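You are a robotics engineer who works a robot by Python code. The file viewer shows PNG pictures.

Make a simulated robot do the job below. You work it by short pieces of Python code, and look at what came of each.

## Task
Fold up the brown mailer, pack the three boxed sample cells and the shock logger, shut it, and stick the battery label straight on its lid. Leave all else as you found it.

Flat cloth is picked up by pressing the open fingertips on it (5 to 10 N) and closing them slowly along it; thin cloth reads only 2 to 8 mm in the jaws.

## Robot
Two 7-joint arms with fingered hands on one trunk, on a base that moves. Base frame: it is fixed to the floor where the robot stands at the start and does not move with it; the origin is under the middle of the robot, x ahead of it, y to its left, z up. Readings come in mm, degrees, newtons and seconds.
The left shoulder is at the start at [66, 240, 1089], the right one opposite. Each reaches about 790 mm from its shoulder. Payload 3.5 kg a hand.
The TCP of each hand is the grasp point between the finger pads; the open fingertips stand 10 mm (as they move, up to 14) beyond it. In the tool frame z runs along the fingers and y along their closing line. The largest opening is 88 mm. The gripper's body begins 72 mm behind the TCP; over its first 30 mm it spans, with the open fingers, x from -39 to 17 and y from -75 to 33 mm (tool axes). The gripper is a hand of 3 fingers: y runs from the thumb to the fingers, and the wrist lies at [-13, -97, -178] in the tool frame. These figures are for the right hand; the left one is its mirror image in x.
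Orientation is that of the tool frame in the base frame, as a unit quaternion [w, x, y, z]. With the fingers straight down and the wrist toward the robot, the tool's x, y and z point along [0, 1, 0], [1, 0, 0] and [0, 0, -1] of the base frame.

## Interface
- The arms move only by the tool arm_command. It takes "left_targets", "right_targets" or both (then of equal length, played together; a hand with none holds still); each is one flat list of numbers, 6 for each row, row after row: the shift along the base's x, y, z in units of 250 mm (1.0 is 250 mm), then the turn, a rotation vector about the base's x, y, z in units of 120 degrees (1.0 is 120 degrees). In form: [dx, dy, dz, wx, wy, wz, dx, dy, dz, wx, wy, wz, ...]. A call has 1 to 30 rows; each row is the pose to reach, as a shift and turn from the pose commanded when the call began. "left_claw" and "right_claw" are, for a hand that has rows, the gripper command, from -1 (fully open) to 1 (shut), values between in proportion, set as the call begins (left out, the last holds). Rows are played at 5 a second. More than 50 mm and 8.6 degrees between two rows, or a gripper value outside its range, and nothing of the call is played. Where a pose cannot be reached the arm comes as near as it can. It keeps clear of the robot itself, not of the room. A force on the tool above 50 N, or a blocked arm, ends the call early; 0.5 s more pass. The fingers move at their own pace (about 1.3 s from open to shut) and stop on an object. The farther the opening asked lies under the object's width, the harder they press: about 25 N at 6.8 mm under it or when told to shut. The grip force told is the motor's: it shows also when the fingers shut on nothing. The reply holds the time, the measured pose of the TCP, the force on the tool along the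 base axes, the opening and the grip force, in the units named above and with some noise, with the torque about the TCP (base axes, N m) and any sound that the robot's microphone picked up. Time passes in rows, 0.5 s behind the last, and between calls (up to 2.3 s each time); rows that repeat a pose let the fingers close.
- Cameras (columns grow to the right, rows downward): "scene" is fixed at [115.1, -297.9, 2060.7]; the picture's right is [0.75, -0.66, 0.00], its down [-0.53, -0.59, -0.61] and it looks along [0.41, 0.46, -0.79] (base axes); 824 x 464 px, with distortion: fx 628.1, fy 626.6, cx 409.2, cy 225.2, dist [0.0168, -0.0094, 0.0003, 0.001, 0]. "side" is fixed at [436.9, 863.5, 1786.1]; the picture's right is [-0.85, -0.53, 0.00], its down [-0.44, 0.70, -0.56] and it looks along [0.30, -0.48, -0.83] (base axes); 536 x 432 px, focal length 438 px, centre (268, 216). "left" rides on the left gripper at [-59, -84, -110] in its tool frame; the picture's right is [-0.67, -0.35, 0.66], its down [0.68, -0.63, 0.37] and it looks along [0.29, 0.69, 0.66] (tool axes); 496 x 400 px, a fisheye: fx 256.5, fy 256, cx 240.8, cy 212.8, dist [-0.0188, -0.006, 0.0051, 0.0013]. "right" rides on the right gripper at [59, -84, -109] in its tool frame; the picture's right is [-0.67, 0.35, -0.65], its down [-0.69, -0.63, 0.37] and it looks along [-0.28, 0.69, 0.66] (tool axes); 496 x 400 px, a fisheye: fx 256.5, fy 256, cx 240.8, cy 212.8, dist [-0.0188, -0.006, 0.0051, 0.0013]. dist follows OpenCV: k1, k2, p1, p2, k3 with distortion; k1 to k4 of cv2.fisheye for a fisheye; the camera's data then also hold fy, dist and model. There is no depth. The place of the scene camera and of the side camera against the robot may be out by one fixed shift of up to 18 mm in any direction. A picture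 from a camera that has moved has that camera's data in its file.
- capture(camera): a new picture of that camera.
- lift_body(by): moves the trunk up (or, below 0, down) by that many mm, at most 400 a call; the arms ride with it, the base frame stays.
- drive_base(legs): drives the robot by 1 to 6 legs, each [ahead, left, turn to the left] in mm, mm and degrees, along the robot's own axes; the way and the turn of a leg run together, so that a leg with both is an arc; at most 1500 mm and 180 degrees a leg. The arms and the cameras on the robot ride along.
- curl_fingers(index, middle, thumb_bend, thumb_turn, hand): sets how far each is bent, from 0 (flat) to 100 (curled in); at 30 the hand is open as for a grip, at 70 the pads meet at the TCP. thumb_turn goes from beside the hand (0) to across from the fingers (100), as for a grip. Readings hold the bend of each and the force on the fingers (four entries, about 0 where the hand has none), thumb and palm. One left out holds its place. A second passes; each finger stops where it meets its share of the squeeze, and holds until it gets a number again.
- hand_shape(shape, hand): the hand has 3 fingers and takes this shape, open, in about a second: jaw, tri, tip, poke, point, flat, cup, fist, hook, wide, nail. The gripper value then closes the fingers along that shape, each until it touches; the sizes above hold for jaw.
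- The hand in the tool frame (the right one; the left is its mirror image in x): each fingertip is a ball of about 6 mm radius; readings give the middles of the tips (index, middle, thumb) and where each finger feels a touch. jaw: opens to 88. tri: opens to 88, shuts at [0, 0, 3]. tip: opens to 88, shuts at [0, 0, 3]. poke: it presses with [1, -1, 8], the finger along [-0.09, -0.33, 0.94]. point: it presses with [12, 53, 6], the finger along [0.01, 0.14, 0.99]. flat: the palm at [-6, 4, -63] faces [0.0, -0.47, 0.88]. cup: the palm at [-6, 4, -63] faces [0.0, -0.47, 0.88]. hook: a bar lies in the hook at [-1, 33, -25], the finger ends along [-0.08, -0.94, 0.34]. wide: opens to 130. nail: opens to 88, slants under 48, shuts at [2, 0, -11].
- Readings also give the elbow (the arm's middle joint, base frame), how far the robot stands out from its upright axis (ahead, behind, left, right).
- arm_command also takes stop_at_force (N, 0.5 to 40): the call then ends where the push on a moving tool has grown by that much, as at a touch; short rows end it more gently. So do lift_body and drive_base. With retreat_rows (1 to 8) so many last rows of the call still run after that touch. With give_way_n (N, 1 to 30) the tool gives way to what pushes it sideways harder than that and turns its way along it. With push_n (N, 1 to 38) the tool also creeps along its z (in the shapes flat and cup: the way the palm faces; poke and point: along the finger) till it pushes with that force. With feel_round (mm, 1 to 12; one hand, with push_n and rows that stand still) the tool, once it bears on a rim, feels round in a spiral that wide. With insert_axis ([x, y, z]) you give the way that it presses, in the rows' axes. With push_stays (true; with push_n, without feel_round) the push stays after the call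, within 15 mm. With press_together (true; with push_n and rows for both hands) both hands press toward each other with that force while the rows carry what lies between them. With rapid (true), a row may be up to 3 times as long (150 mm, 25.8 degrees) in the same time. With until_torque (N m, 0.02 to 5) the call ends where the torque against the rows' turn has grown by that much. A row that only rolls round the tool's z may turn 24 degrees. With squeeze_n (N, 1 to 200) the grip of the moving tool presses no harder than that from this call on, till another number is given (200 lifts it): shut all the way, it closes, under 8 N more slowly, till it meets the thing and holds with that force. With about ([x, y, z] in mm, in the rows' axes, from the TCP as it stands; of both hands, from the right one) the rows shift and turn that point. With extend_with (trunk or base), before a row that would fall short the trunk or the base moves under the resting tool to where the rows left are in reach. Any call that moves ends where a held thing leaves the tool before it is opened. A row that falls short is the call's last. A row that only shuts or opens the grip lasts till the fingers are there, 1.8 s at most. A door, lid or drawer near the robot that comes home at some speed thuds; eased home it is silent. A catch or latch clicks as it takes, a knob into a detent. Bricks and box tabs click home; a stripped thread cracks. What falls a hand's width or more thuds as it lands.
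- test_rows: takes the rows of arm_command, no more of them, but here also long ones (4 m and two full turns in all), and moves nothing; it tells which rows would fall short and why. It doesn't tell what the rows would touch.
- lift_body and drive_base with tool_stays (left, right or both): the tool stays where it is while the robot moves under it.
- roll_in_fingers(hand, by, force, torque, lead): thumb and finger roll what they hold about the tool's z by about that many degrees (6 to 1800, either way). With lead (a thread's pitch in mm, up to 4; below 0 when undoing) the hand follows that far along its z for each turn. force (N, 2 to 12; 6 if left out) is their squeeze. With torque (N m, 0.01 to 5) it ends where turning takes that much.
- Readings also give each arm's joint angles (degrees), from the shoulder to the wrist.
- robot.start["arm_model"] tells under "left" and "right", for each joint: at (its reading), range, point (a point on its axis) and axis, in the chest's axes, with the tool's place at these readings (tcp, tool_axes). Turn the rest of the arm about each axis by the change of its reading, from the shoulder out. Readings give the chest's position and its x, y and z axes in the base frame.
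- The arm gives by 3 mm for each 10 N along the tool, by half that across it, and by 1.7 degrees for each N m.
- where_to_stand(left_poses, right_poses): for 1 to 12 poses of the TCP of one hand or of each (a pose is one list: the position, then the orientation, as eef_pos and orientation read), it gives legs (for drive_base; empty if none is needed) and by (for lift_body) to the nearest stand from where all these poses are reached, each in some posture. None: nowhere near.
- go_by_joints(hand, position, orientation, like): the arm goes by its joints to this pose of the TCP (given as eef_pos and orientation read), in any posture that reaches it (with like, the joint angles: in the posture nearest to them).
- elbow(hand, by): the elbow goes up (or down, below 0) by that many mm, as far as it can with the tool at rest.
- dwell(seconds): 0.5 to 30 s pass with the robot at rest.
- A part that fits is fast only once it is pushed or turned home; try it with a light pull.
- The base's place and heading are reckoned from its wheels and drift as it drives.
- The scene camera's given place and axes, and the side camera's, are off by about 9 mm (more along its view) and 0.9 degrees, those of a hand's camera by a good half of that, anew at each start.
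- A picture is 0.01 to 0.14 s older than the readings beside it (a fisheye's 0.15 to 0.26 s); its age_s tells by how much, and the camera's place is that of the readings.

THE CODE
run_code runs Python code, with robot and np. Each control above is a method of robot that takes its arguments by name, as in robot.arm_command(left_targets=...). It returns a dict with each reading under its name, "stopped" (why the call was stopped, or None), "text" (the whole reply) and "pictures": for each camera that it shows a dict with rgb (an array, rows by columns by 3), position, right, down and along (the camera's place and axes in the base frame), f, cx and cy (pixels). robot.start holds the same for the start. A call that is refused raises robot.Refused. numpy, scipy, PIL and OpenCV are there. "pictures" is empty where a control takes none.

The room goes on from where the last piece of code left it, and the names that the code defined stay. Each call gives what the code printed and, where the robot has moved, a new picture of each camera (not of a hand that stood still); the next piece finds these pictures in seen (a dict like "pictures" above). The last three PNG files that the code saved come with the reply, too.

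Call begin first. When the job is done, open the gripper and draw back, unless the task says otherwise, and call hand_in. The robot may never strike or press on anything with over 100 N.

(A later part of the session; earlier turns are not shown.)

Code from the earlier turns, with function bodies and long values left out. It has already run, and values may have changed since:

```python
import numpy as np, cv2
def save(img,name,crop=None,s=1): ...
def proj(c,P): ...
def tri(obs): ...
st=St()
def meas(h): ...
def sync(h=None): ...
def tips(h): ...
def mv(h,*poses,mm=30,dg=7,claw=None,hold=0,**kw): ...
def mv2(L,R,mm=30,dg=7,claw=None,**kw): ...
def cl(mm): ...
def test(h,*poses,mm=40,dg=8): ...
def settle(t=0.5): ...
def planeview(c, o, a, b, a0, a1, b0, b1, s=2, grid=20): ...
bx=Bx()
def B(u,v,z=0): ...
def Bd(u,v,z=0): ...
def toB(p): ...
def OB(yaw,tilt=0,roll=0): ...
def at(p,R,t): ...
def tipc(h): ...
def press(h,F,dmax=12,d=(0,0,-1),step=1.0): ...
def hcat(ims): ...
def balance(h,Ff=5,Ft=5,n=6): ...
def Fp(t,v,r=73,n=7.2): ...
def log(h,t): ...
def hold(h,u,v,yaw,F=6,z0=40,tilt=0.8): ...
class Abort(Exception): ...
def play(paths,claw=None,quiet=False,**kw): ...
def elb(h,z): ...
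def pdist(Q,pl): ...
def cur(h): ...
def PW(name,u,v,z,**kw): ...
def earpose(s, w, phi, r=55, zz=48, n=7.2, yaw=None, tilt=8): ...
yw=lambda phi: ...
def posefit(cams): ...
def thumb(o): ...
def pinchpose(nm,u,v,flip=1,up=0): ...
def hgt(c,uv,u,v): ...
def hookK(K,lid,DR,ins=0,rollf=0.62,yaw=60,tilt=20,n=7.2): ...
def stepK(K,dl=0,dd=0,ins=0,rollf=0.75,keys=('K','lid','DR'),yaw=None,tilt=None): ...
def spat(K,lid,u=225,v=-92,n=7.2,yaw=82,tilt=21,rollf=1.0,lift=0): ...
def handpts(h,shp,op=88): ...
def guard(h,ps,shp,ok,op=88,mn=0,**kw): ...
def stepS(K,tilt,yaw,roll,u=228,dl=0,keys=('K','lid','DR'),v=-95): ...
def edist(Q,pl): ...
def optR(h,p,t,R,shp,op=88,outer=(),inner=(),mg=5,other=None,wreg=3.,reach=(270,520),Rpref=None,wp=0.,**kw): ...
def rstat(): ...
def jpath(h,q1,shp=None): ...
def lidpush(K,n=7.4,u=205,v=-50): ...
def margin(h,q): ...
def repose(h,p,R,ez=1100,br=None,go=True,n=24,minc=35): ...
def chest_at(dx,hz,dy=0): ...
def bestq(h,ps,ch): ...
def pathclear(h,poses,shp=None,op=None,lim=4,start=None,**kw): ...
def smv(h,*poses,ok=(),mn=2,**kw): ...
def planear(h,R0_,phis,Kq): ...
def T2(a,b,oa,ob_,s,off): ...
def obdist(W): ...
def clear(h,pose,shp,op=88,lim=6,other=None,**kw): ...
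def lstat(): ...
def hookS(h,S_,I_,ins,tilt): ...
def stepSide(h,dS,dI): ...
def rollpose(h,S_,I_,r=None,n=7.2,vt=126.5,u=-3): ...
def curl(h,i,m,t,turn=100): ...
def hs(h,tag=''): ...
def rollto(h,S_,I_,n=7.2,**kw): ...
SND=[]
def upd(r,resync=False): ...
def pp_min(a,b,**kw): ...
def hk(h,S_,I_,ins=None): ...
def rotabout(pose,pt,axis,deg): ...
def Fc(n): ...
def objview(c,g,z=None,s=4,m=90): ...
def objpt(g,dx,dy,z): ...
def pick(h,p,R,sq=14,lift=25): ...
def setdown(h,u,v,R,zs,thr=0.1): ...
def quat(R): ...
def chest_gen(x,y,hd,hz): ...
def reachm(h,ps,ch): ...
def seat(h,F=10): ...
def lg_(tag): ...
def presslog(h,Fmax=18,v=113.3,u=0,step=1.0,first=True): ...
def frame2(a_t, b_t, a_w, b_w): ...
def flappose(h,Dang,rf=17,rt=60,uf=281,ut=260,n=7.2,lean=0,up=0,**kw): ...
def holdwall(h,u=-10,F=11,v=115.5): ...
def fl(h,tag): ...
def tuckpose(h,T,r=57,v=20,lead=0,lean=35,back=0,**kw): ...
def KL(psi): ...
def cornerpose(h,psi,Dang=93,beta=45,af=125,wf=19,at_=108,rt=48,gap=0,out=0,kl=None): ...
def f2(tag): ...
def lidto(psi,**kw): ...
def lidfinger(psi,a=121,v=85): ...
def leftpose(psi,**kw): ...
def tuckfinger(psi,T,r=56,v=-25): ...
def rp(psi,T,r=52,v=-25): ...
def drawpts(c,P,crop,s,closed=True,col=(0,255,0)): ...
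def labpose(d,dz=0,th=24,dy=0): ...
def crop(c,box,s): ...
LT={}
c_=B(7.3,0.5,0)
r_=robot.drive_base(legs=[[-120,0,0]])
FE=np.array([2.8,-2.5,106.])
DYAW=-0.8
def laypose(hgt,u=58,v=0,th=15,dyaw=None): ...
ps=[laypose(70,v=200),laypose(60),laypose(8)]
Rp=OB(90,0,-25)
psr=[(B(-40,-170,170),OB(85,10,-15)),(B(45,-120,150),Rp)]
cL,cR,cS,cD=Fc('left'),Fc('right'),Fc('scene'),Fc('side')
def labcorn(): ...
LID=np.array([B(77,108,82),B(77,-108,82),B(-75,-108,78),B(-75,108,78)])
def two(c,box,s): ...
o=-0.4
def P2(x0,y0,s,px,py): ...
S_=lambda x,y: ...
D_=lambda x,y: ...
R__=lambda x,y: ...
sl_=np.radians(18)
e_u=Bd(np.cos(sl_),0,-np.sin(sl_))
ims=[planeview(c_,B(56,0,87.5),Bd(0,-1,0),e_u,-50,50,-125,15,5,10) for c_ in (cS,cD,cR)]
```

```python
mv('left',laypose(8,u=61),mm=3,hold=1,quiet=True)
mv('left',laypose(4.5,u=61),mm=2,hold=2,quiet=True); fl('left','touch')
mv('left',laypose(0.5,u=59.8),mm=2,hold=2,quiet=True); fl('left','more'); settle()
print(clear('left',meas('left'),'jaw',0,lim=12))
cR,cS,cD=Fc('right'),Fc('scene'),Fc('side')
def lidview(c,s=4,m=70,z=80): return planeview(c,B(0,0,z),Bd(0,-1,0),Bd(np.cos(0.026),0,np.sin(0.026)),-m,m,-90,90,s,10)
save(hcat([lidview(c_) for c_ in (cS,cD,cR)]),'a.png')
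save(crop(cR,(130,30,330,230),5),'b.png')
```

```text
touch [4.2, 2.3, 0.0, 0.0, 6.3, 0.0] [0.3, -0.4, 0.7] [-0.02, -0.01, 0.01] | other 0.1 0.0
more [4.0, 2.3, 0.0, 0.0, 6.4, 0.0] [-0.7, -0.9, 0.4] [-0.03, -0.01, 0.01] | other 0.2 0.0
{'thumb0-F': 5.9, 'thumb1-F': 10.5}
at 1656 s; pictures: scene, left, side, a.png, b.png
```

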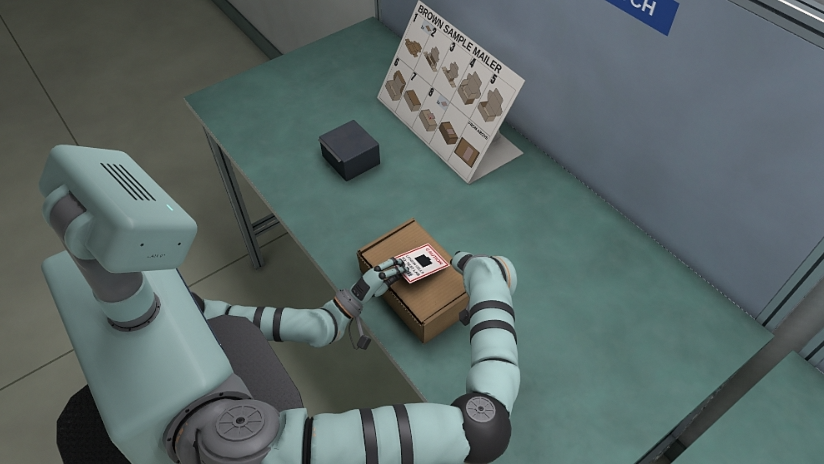

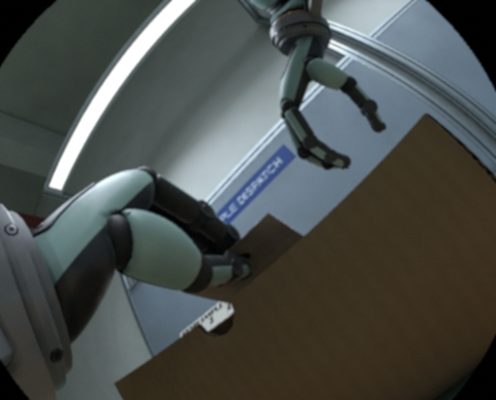

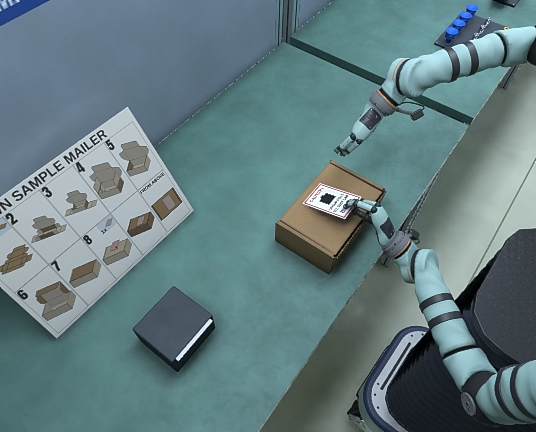

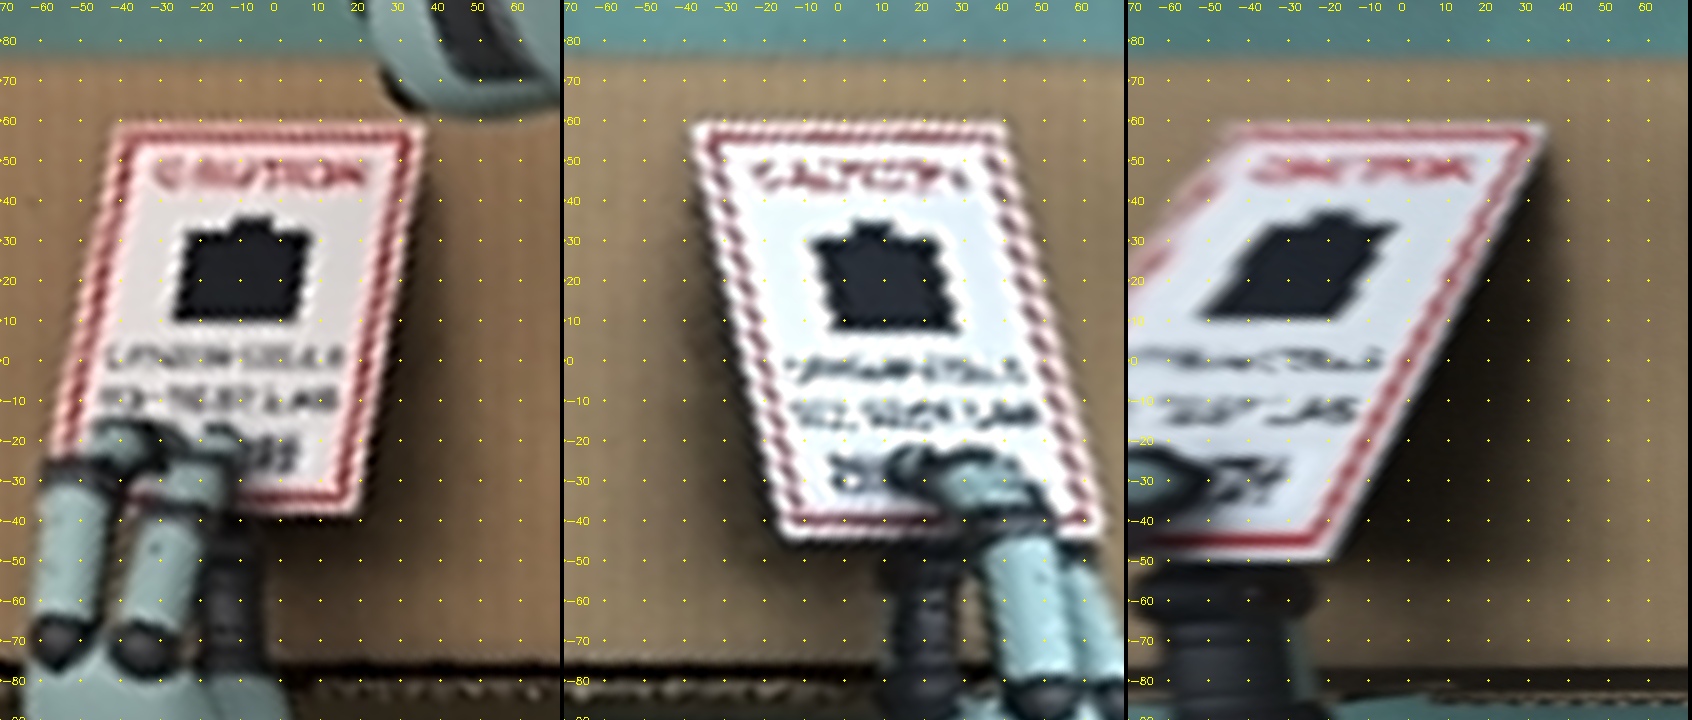

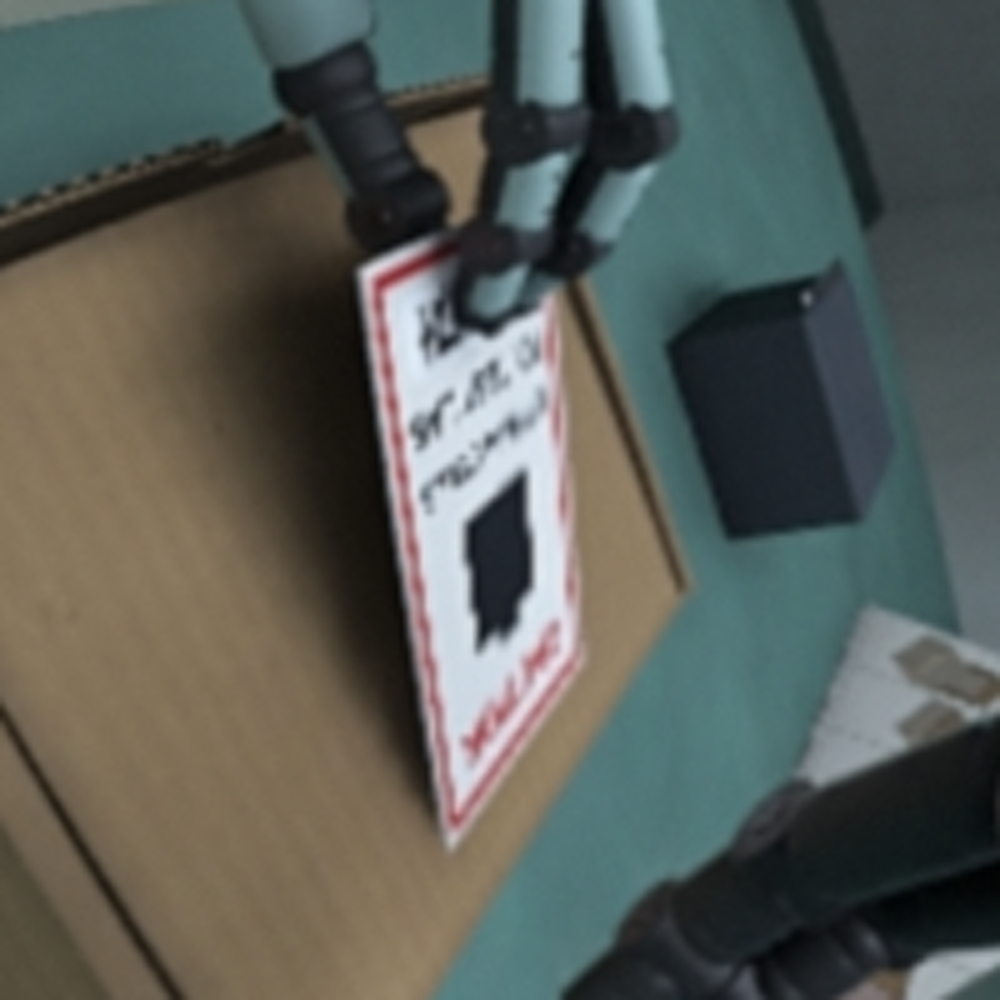

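```python
tR=np.array(st.r['right_fingertips']); print(tR)
def presspose(u,v,z,roll=-25,yaw=90):
    tr=np.array([[5,24,3],[-9,24,3],[0,-24.5,3.]])
    best=min((abs((OB(yaw,t,roll)@(tr[0]-tr[2]))[2]),t) for t in np.arange(-8,8,0.1))[1]
    R=OB(yaw,best,roll); return at(B(u,v,z+6),R,(tr[0]+tr[2])/2)
smv('right',presspose(49,-60,135),presspose(49,0,115),mm=15,dg=4,mn=6)
mv('right',presspose(49,0,92),mm=6,hold=2,quiet=True); print(np.round(toB(tips('right')),1).tolist())
z=89
for i in range(12):
    mv('right',presspose(49,0,z),mm=3,hold=1,quiet=True); f=st.r['right_finger forces']
    print(z,np.round(toB(tips('right'))[[0,2]],1).tolist(),f,st.r['left_contact_force'])
    if sum(f)>5: break
    z-=1.5 if sum(f)<1 else 1
settle()
cR,cS,cD=Fc('right'),Fc('scene'),Fc('side')
save(hcat([lidview(c_) for c_ in (cS,cD,cR)]),'a.png')
```

```text
[[  5.   23.9   4.5]
 [ -8.8  23.8   2. ]
 [  0.4 -24.8   2.6]]
[[48.5, 27.1, 98.3], [59.9, 26.7, 106.4], [51.9, -21.7, 100.0]]
89 [[48.7, 26.3, 94.6], [52.0, -22.5, 96.3]] [0.0, 0.0, 0.0, 0.0, 0.0, 0.0] [0.8, -0.7, 0.8]
87.5 [[47.8, 27.5, 93.2], [51.1, -21.3, 94.9]] [0.8, 0.1, 0.1, 0.0, 0.1, 0.1] [-1.0, -0.2, -0.4]
86.5 [[46.6, 27.0, 95.1], [50.9, -21.5, 94.5]] [2.8, 0.0, 0.0, 0.0, 0.1, 0.1] [-0.4, 0.0, -0.6]
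85.5 [[46.5, 26.9, 95.0], [50.8, -21.6, 94.4]] [3.6, 0.1, 0.0, 0.1, 0.1, 0.1] [-0.4, 0.0, -0.6]
84.5 [[46.7, 26.8, 95.0], [50.8, -21.7, 94.2]] [5.7, 0.0, 0.0, 0.0, 0.0, 0.1] [0.0, -0.2, -0.4]
at 1664 s; pictures: scene, right, side, a.png
```

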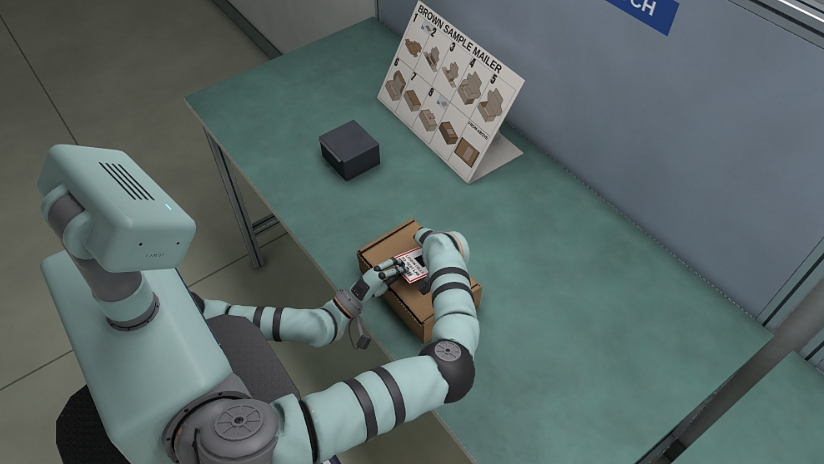

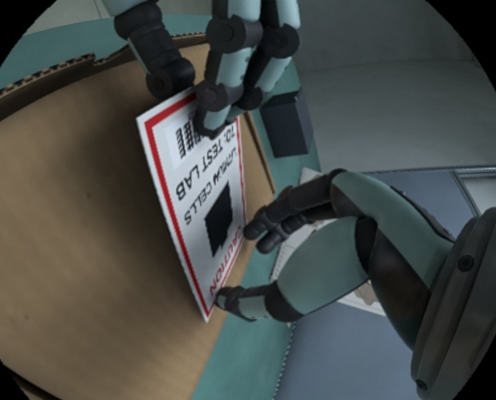

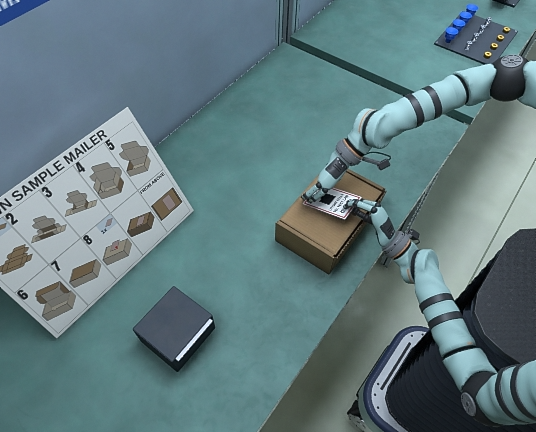

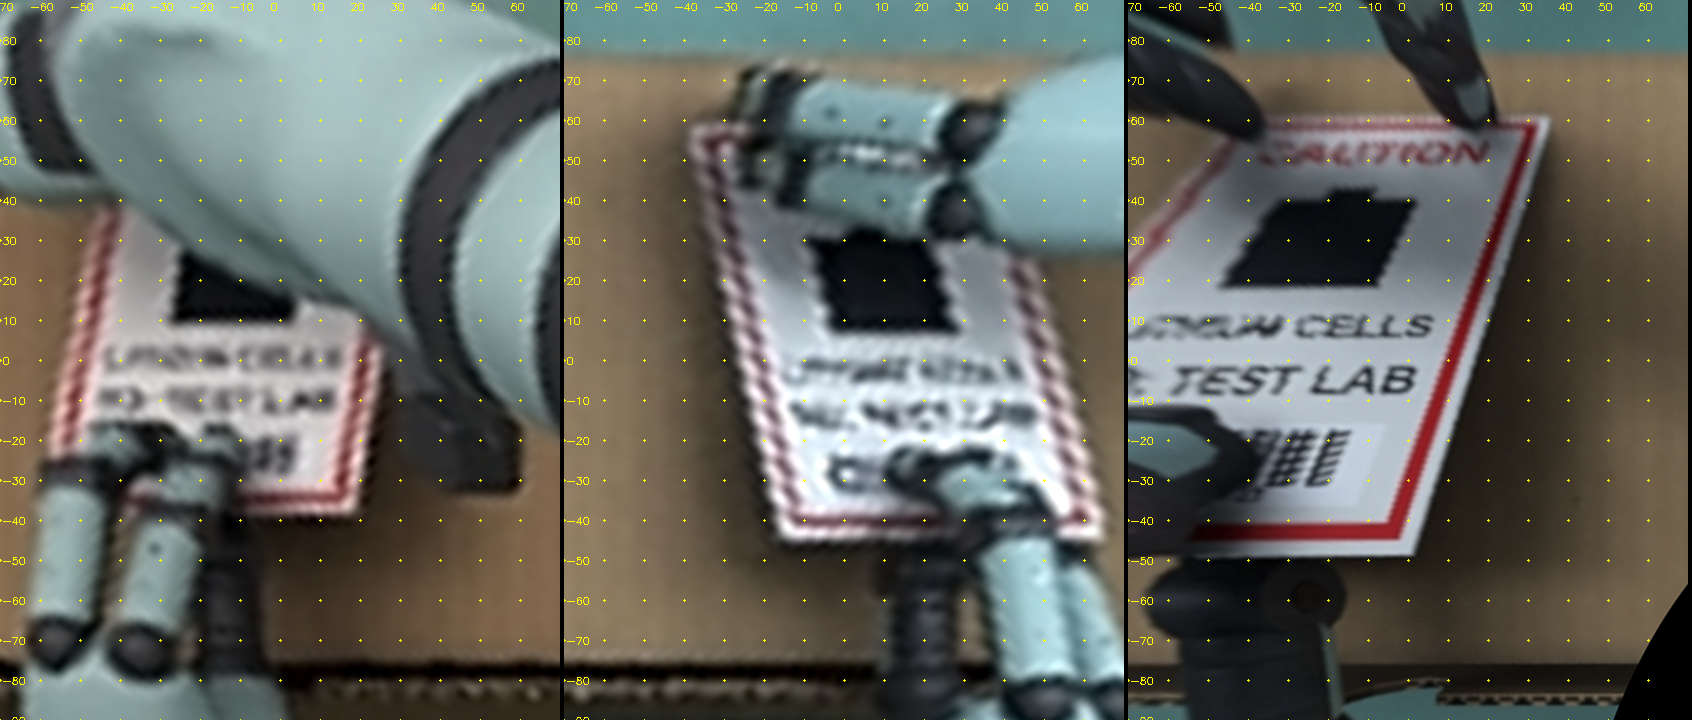

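```python
balance('right',3,3)
upd(robot.curl_fingers(index=48,middle=48,hand='left')); sync(); 
print(st.r['left_bend'],st.r['left_finger forces'],st.r['left_fingertips'],np.round(toB(tips('left')),1).tolist(),st.r['right_finger forces'])
tT=np.array(st.r['left_fingertips'][2]); T0=toB(tips('left'))[2]
def thpose(u,z,th): return at(B(u,T0[1],z),OB(DYAW,90-th),tT)
for u,z,th in ((T0[0],T0[2],15),(T0[0]-1,98,24),(T0[0]-2.5,92,32),(T0[0]-3,87.5,38),(-70,87.5,38),(-90,105,38)):
    ps=thpose(u,z,th); print(round(u),round(z),th,clear('left',ps,'jaw',45,lim=8,other=cur('right')))
print(test('left',thpose(T0[0]-1,98,24),thpose(T0[0]-3,87.5,38),thpose(-70,87.5,38),thpose(-90,105,38)))
cR,cS,cD=Fc('right'),Fc('scene'),Fc('side')
save(hcat([lidview(c_) for c_ in (cS,cD,cR)]),'a.png')
```

```text
right hold [3.5, 0.0, 0.0, 0.0, 2.6, 0.1] [1.0, -0.2, 6.1]
[54.0, 54.0, 72.0, 100.0] [0.0, 0.1, 0.0, 0.0, 0.3, 0.0] [[-5.8, 22.3, 3.2], [9.4, 24.0, 4.2], [0.5, -5.9, 3.4]] [[-32.2, -8.5, 131.1], [-30.6, 6.7, 132.5], [-39.3, -2.2, 103.8]] [0.1, 0.0, 0.0, 0.0, 6.4, 0.0]
-39 104 15 {'thumb0-F': -0.4, 'thumb1-F': -0.7, 'thumb1-lid': -2.5, 'thumb2-lid': -2.7, 'thumb1-tuck': 1.2, 'thumb2-tuck': 6.7}
-40 98 24 {'thumb0-F': 2.8, 'thumb1-F': -1.3, 'thumb1-lid': -4.5, 'thumb2-lid': -7.0, 'thumb1-tuck': -1.0, 'thumb2-tuck': 2.3}
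-42 92 32 {'thumb0-F': 4.7, 'thumb1-F': -2.4, 'thumb2-F': 5.5, 'thumb1-lid': -6.6, 'thumb2-lid': -7.1, 'thumb1-tuck': -3.6, 'thumb2-tuck': -1.9}
-42 88 38 {'thumb0-F': 5.3, 'thumb1-F': -3.3, 'thumb2-F': 3.6, 'thumb1-lid': -8.1, 'thumb2-lid': -6.6, 'thumb1-tuck': -5.6, 'thumb2-tuck': -4.1}
-70 88 38 {'thumb2-F': -2.9, 'thumb2-lid': 5.7, 'thumb2-tuck': 4.2}
-90 105 38 {}
every row is in reach
left fingertips at the last pose, as now bent (base frame): [[543.0, 266.0, 988.0], [546.0, 281.0, 990.0], [527.0, 275.0, 967.0]]
at 1667 s; pictures: scene, left, side, a.png
```

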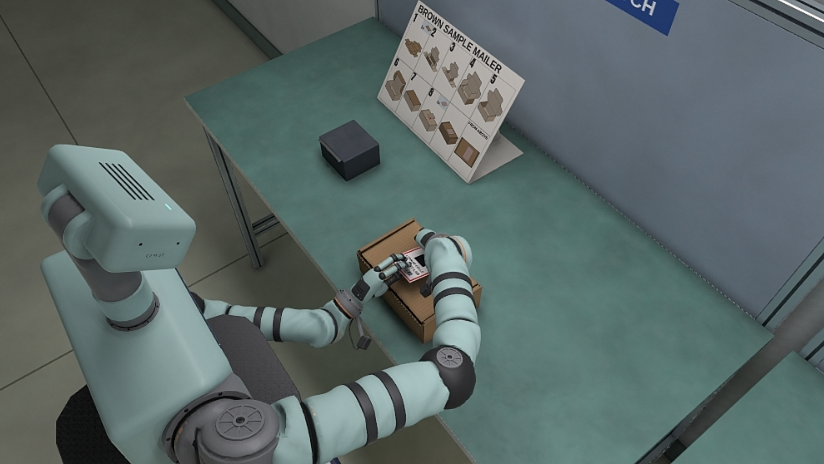

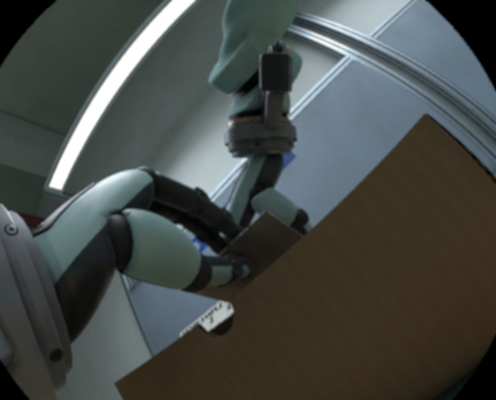

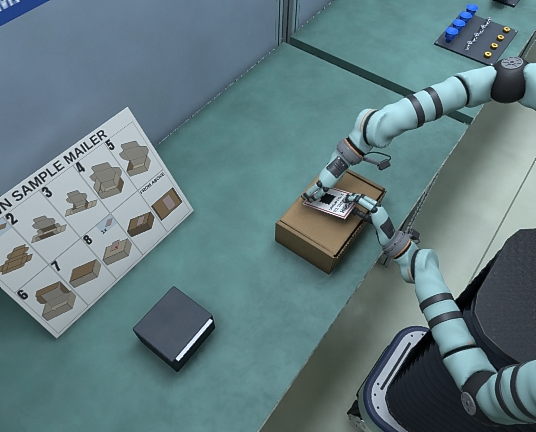

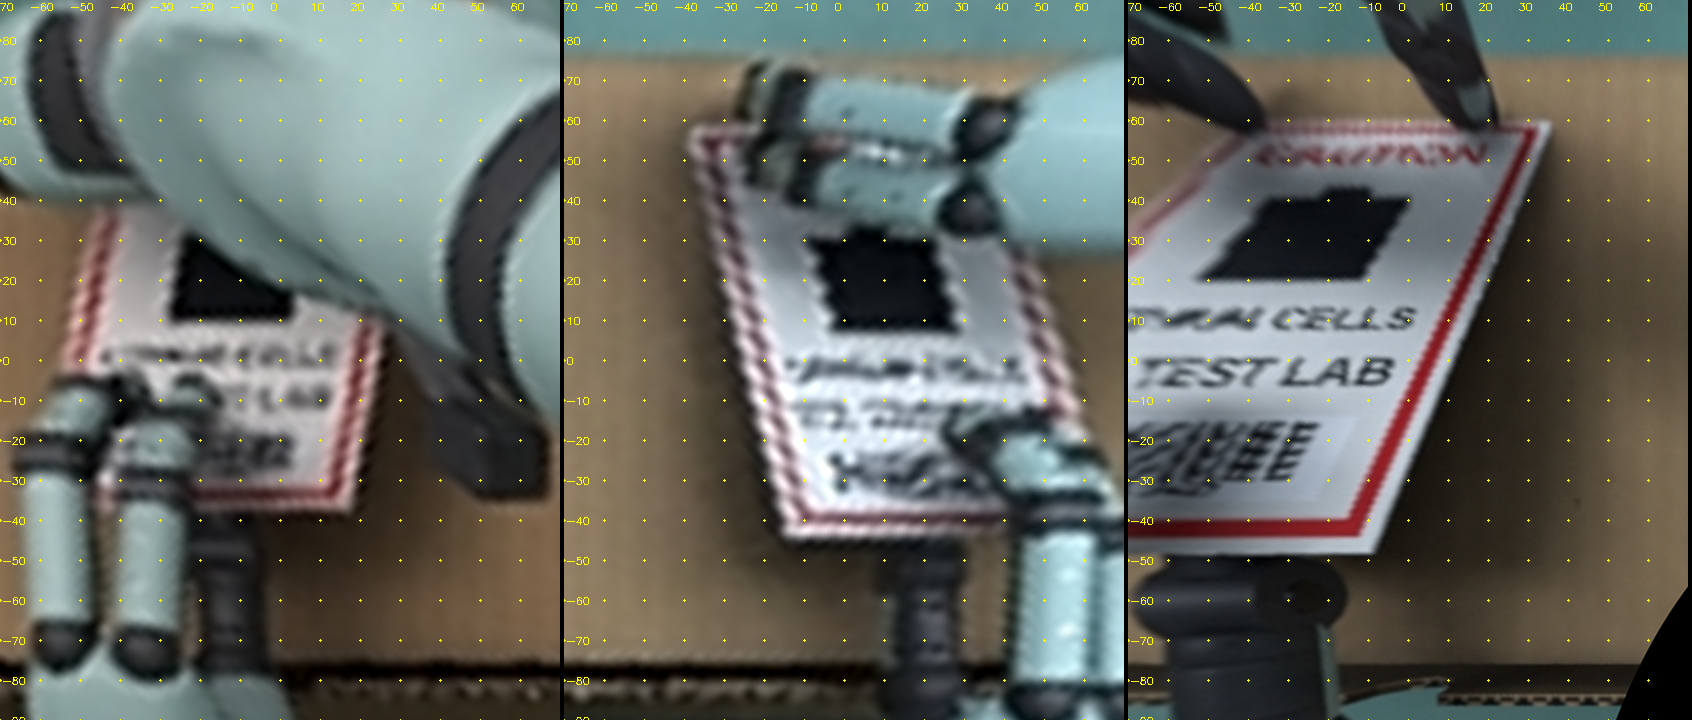

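```python
for u,z,th in ((T0[0]-1,98,24),(T0[0]-2.5,92,32),(T0[0]-3,87.5,38),(-70,87.5,38),(-90,105,38)):
    print(round(u),round(z),th,clear('left',thpose(u,z,th),'jaw',0,lim=8,other=cur('right')))
balance('right',3,3); upd(robot.dwell(seconds=1)); print(st.r['right_finger forces'])
for u,z,th in ((T0[0]-0.5,101,20),(T0[0]-1,98,24),(T0[0]-1.8,95,28),(T0[0]-2.5,92,32),(T0[0]-3,89.5,35),(T0[0]-3,87.5,38)):
    pr,Rr=st.cmd['right']; dzr=-0.3 if sum(st.r['right_finger forces'])<7 else 0
    try: mv2([thpose(u,z,th)],[(pr+[0,0,dzr],Rr)],mm=3,dg=2.5,quiet=True)
    except Abort as e: print('abort',e); break
    f2(z); print('   ',np.round(toB(tips('left'))[2],1))
settle()
cR,cS,cD=Fc('right'),Fc('scene'),Fc('side')
save(hcat([lidview(c_) for c_ in (cS,cD,cR)]),'a.png')
```

```text
-40 98 24 {'thumb0-F': 7.4}
-42 92 32 {'thumb2-lid': 7.5}
-42 88 38 {'thumb1-lid': 6.0, 'thumb2-lid': 3.1}
-70 88 38 {'thumb1-F': 3.8, 'thumb2-F': 3.1, 'thumb2-lid': 4.1, 'thumb2-tuck': 4.5}
-90 105 38 {}
right hold [4.5, 0.0, 0.0, 0.1, 4.5, 0.1] [3.1, -0.1, 8.6]
[3.5, 0.0, 0.0, 0.1, 4.6, 0.0]
101 L [0.0, 0.1, 0.0, 0.0, 0.6, 0.1] [0.0, -0.2, -1.4] R [5.4, 0.0, 0.0, 0.1, 2.3, 0.0] [1.6, -1.4, 7.5]
    [-39.5  -3.7 101.4]
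98 L [0.1, 0.1, 0.0, 0.0, 0.8, 0.0] [0.0, 0.4, -1.4] R [7.3, 0.0, 0.0, 0.1, 0.1, 0.0] [2.5, -1.2, 7.3]
    [-39.1  -1.1  98.7]
95 L [0.1, 0.0, 0.1, 0.1, 0.6, 0.0] [-0.4, 0.2, 0.2] R [6.1, 0.1, 0.1, 0.0, 0.0, 0.0] [1.0, -1.6, 5.8]
    [-38.7  -1.1  95.2]
92 L [0.1, 0.0, 0.0, 0.0, 0.6, 0.0] [-0.5, -0.1, -0.7] R [6.1, 0.0, 0.1, 0.0, 0.0, 0.1] [2.1, -0.3, 4.9]
    [-40.6  -4.2  92.8]
89.5 L [0.0, 0.0, 0.0, 0.1, 0.6, 0.0] [-0.4, 0.2, -0.4] R [6.7, 0.0, 0.0, 0.1, 0.0, 0.1] [0.7, -0.2, 5.6]
    [-39.2  -1.4  89.5]
87.5 L [0.0, 0.1, 0.0, 0.1, 0.6, 0.0] [-0.8, -0.2, -1.1] R [6.6, 0.0, 0.1, 0.0, 0.0, 0.0] [0.6, -1.1, 6.7]
    [-41.5  -0.6  87.7]
at 1674 s; pictures: scene, left, side, a.png
```

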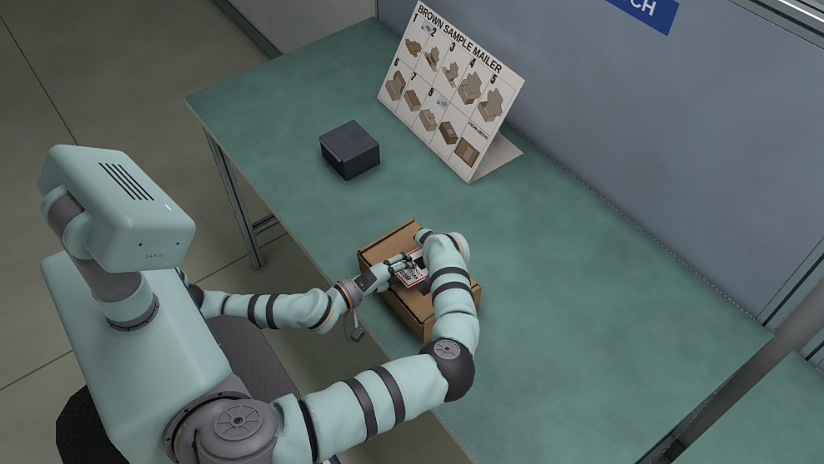

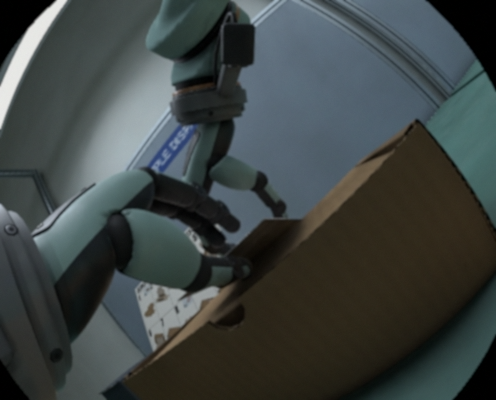

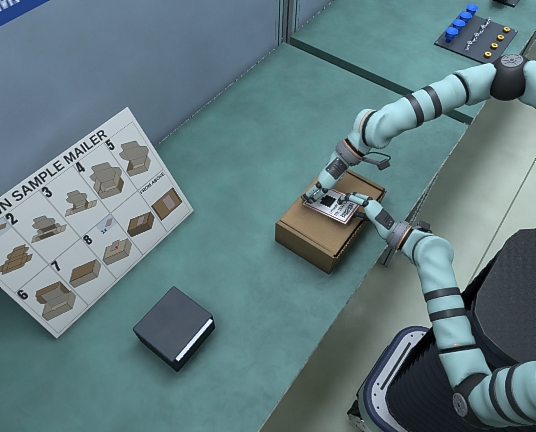

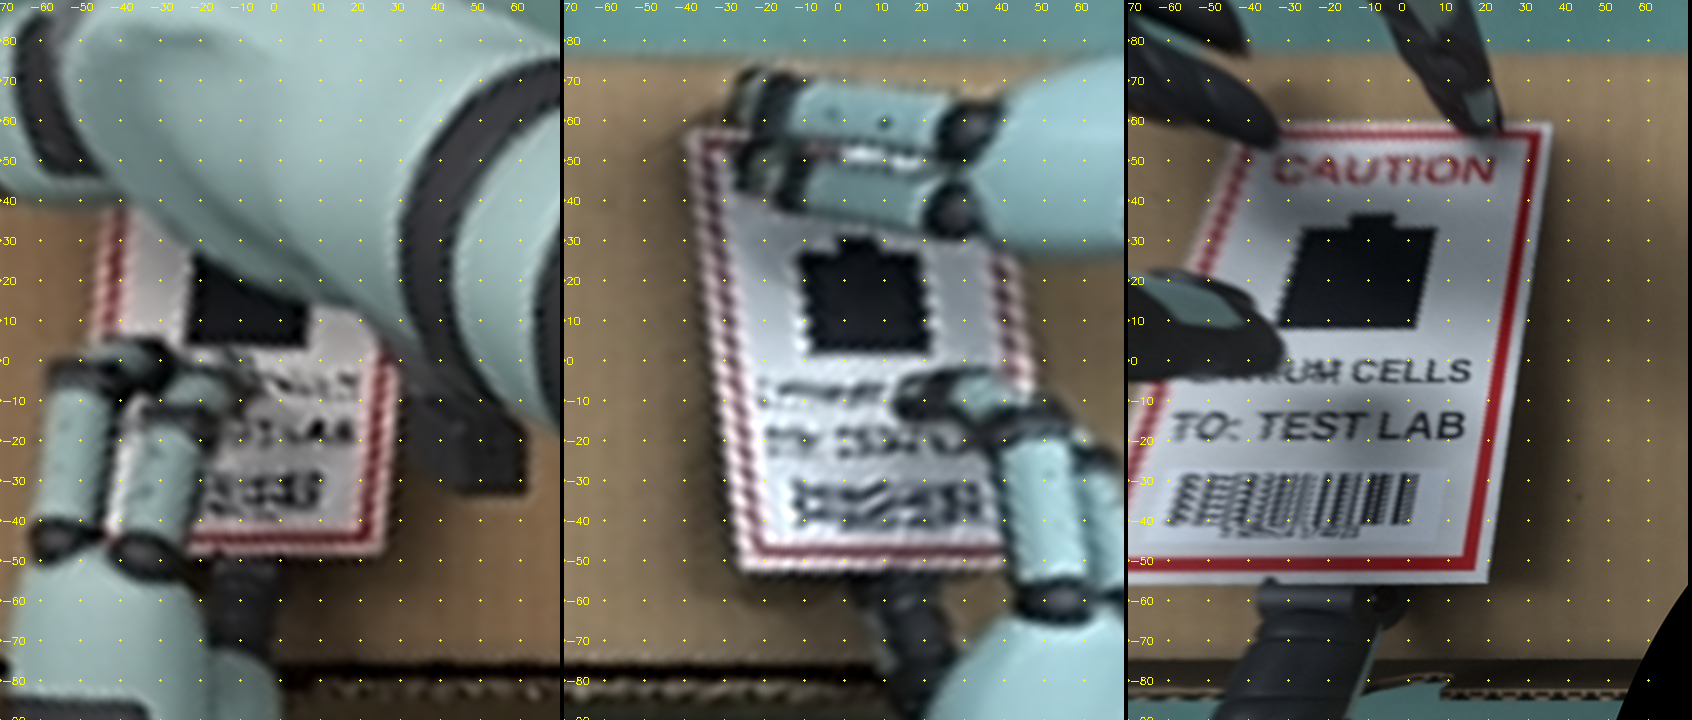

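```python
for u in (-47,-51,-55,-58,-61,-64,-67):
    pr,Rr=st.cmd['right']; dzr=-0.3 if sum(st.r['right_finger forces'])<6.5 else 0
    try: mv2([thpose(u,87.3,38)],[(pr+[0,0,dzr],Rr)],mm=2,dg=2.5,quiet=True)
    except Abort as e: print('abort',e); break
    f2(u); print('   ',np.round(toB(tips('left'))[2],1))
settle()
cR,cS,cD=Fc('right'),Fc('scene'),Fc('side')
save(hcat([lidview(c_) for c_ in (cS,cD,cR)]),'a.png')
save(crop(Fc('left'),(150,150,370,350),4),'b.png')
```

```text
-47 L [0.1, 0.1, 0.1, 0.0, 0.5, 0.0] [0.3, 0.5, -1.1] R [6.4, 0.0, 0.0, 0.1, 0.0, 0.0] [0.2, -0.2, 6.4]
    [-48.3  -2.   87.9]
-51 L [0.0, 0.0, 0.1, 0.1, 0.5, 0.0] [1.2, 1.0, -0.4] R [6.5, 0.0, 0.0, 0.1, 0.0, 0.0] [0.4, -0.3, 6.0]
    [-52.7  -1.5  86.6]
-55 L [0.0, 0.0, 0.0, 0.0, 0.6, 0.1] [-0.4, -0.4, -0.9] R [6.8, 0.1, 0.0, 0.1, 0.1, 0.0] [-1.6, -0.8, 7.5]
    [-56.5  -1.5  87.7]
-58 L [0.1, 0.0, 0.0, 0.0, 0.4, 0.1] [0.2, 0.0, -0.7] R [6.3, 0.0, 0.0, 0.0, 0.2, 0.0] [0.6, -0.1, 5.9]
    [-58.9  -1.   87.8]
-61 L [0.0, 0.0, 0.0, 0.1, 0.5, 0.1] [-1.1, 0.4, -0.1] R [5.6, 0.0, 0.0, 0.1, 0.0, 0.1] [-0.4, -0.5, 6.3]
    [-62.1  -1.7  88.2]
-64 L [0.0, 0.1, 0.0, 0.1, 0.0, 0.1] [0.2, 0.0, -0.3] R [2.2, 0.0, 0.0, 0.0, 4.6, 0.0] [-0.8, 0.0, 6.6]
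    [-63.5  -1.7  89.7]
-67 L [0.1, 0.0, 0.1, 0.0, 0.0, 0.0] [-0.4, -0.5, 0.1] R [3.1, 0.0, 0.0, 0.0, 3.5, 0.0] [-2.1, 0.3, 6.8]
    [-67.8   0.4  90.4]
at 1681 s; pictures: scene, left, side, a.png, b.png
```

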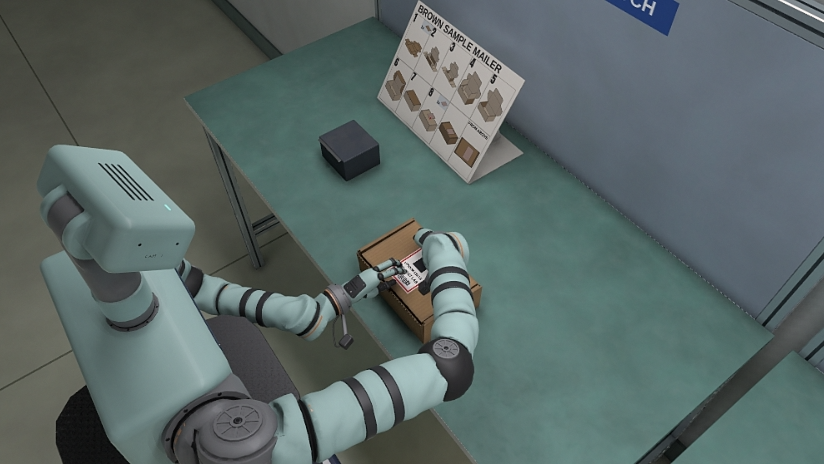

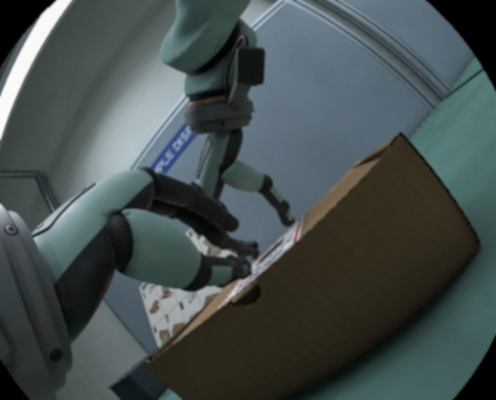

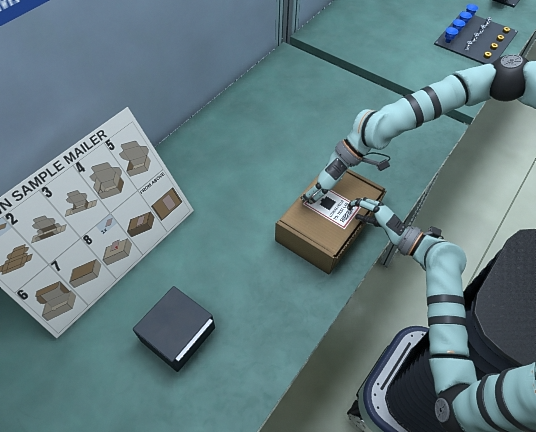

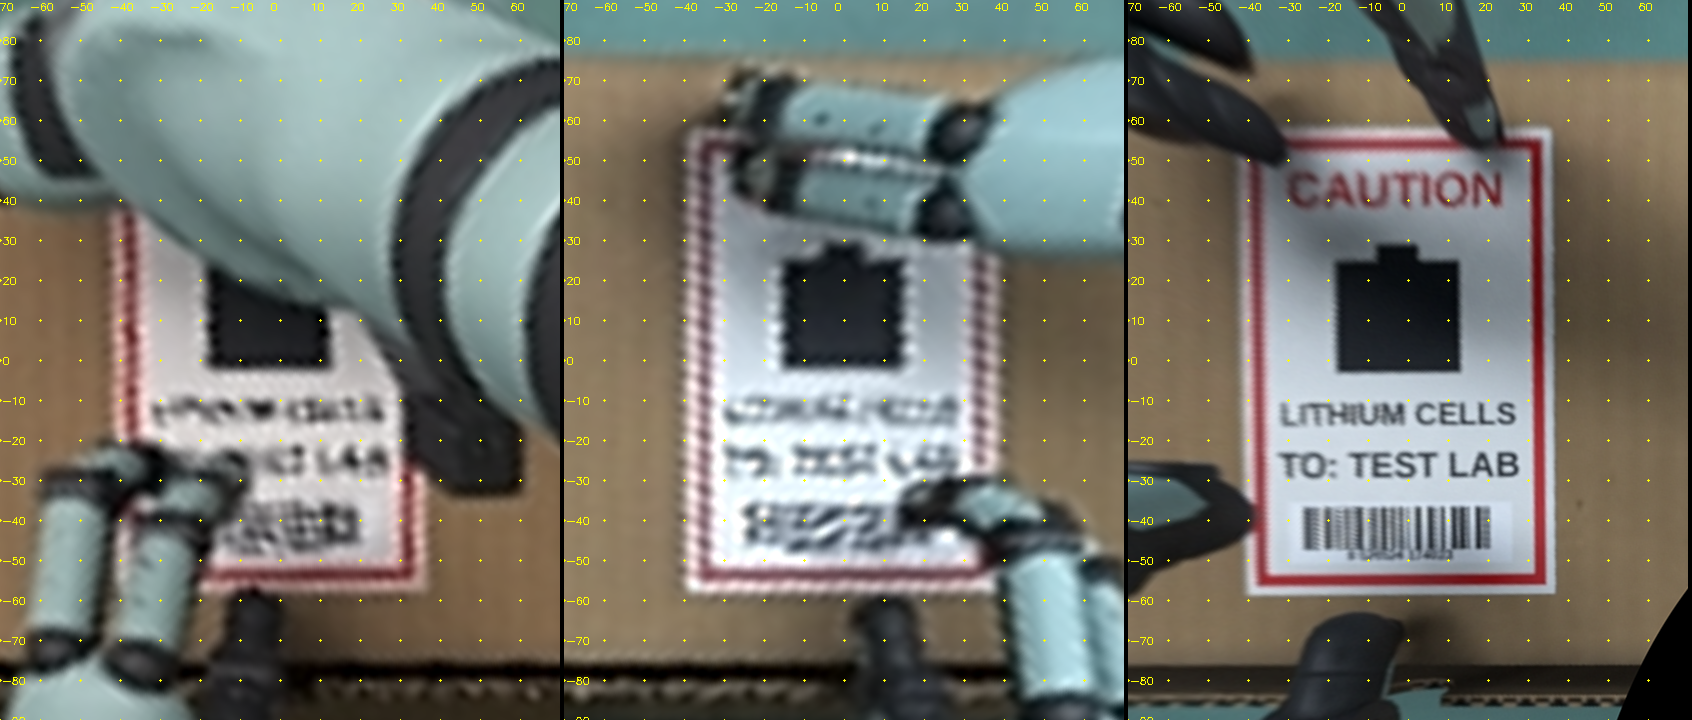

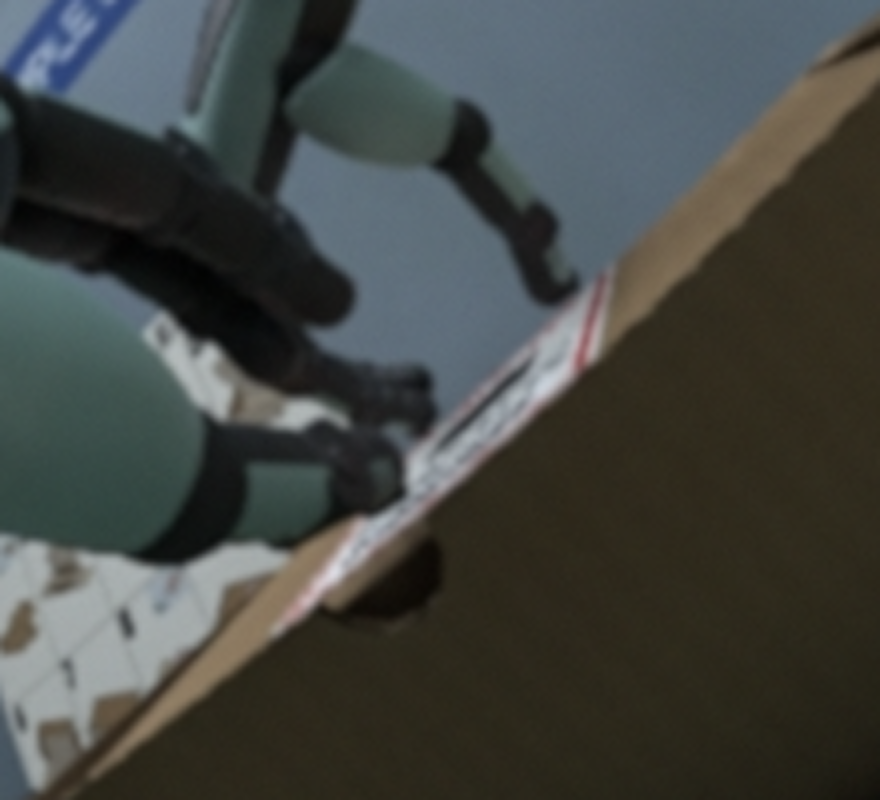

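```python
import inspect
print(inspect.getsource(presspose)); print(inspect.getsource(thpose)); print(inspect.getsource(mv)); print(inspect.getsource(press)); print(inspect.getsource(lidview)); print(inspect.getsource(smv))
mv('left',thpose(-72,100,38),thpose(-95,125,38))
print(SND[-5:])
```

```text
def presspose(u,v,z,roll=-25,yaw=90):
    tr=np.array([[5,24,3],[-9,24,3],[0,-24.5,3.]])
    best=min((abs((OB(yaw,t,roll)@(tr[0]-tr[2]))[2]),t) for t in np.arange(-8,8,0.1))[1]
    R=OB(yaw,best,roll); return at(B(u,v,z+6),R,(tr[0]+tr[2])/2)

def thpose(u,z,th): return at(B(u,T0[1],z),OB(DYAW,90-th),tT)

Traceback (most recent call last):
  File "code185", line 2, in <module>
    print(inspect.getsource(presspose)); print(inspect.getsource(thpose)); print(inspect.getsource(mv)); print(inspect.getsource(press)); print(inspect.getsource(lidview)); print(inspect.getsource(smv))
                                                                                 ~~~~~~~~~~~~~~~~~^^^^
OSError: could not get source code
at 1681 s; pictures: none, as the robot has not moved
```

```python
mv('left',thpose(-72,100,38),thpose(-95,125,38))
print(SND[-5:])
```

```text
[(1257.2, 'heard: click, click'), (1307.1, 'heard: click, click'), (1319.0, 'heard: click, click'), (1326.2, 'heard: click, click')]
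at 1683 s; pictures: scene, left, side
```

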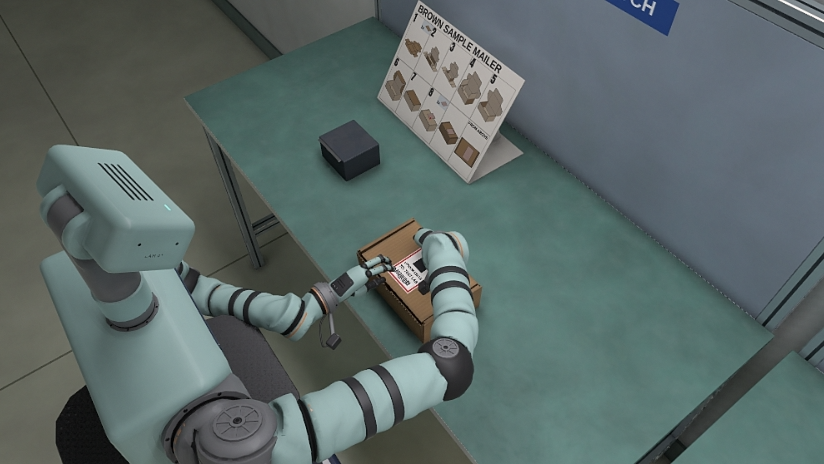

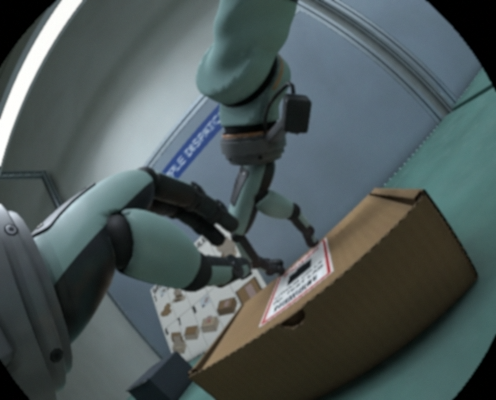

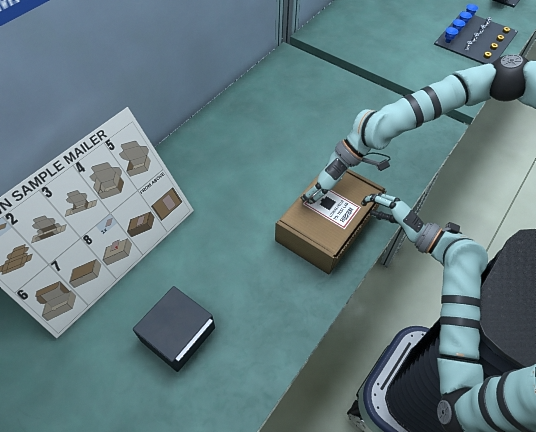

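```python
P=(B(-60,230,170),OB(-60,25))
print(type(thpose(-95,125,38)), thpose(-95,125,38))
test('left',thpose(-110,160,38),P)
c=Fc('side'); d=Fc('scene')
save(hcat([crop(c,(110,165,200,255),6),crop(d,(435,110,500,185),7)]))
```

```text
<class 'tuple'> (array([521.85645347, 273.24643133, 992.74251246]), array([[ 0.09671436,  0.61277536,  0.7843167 ],
       [ 0.99531218, -0.05954331, -0.07621196],
       [ 0.        ,  0.78801075, -0.61566148]]))
Traceback (most recent call last):
  File "code187", line 5, in <module>
    save(hcat([crop(c,(110,165,200,255),6),crop(d,(435,110,500,185),7)]))
    ~~~~^^^^^^^^^^^^^^^^^^^^^^^^^^^^^^^^^^^^^^^^^^^^^^^^^^^^^^^^^^^^^^^^^
TypeError: save() missing 1 required positional argument: 'name'
at 1683 s; pictures: scene, side
```

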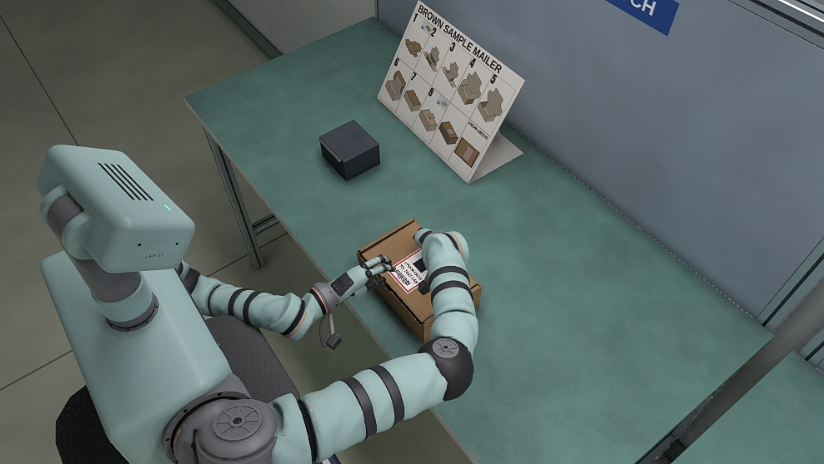

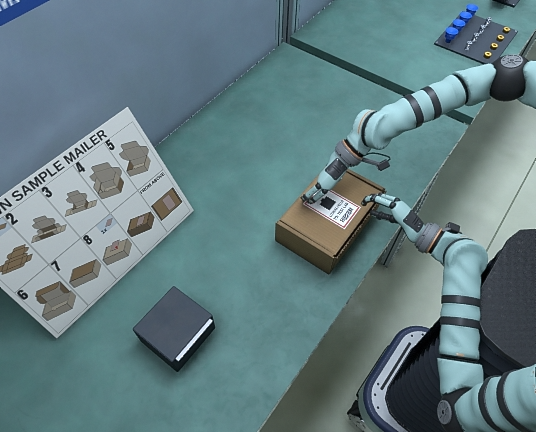

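```python
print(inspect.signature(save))
save(hcat([crop(c,(110,165,200,255),6),crop(d,(435,110,500,185),7)]),'card.png')
print(test('left',thpose(-110,160,38),P))
```

```text
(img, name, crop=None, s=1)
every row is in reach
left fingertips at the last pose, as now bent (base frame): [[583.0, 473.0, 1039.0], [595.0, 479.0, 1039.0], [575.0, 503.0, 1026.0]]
at 1683 s; pictures: scene, side, card.png
```

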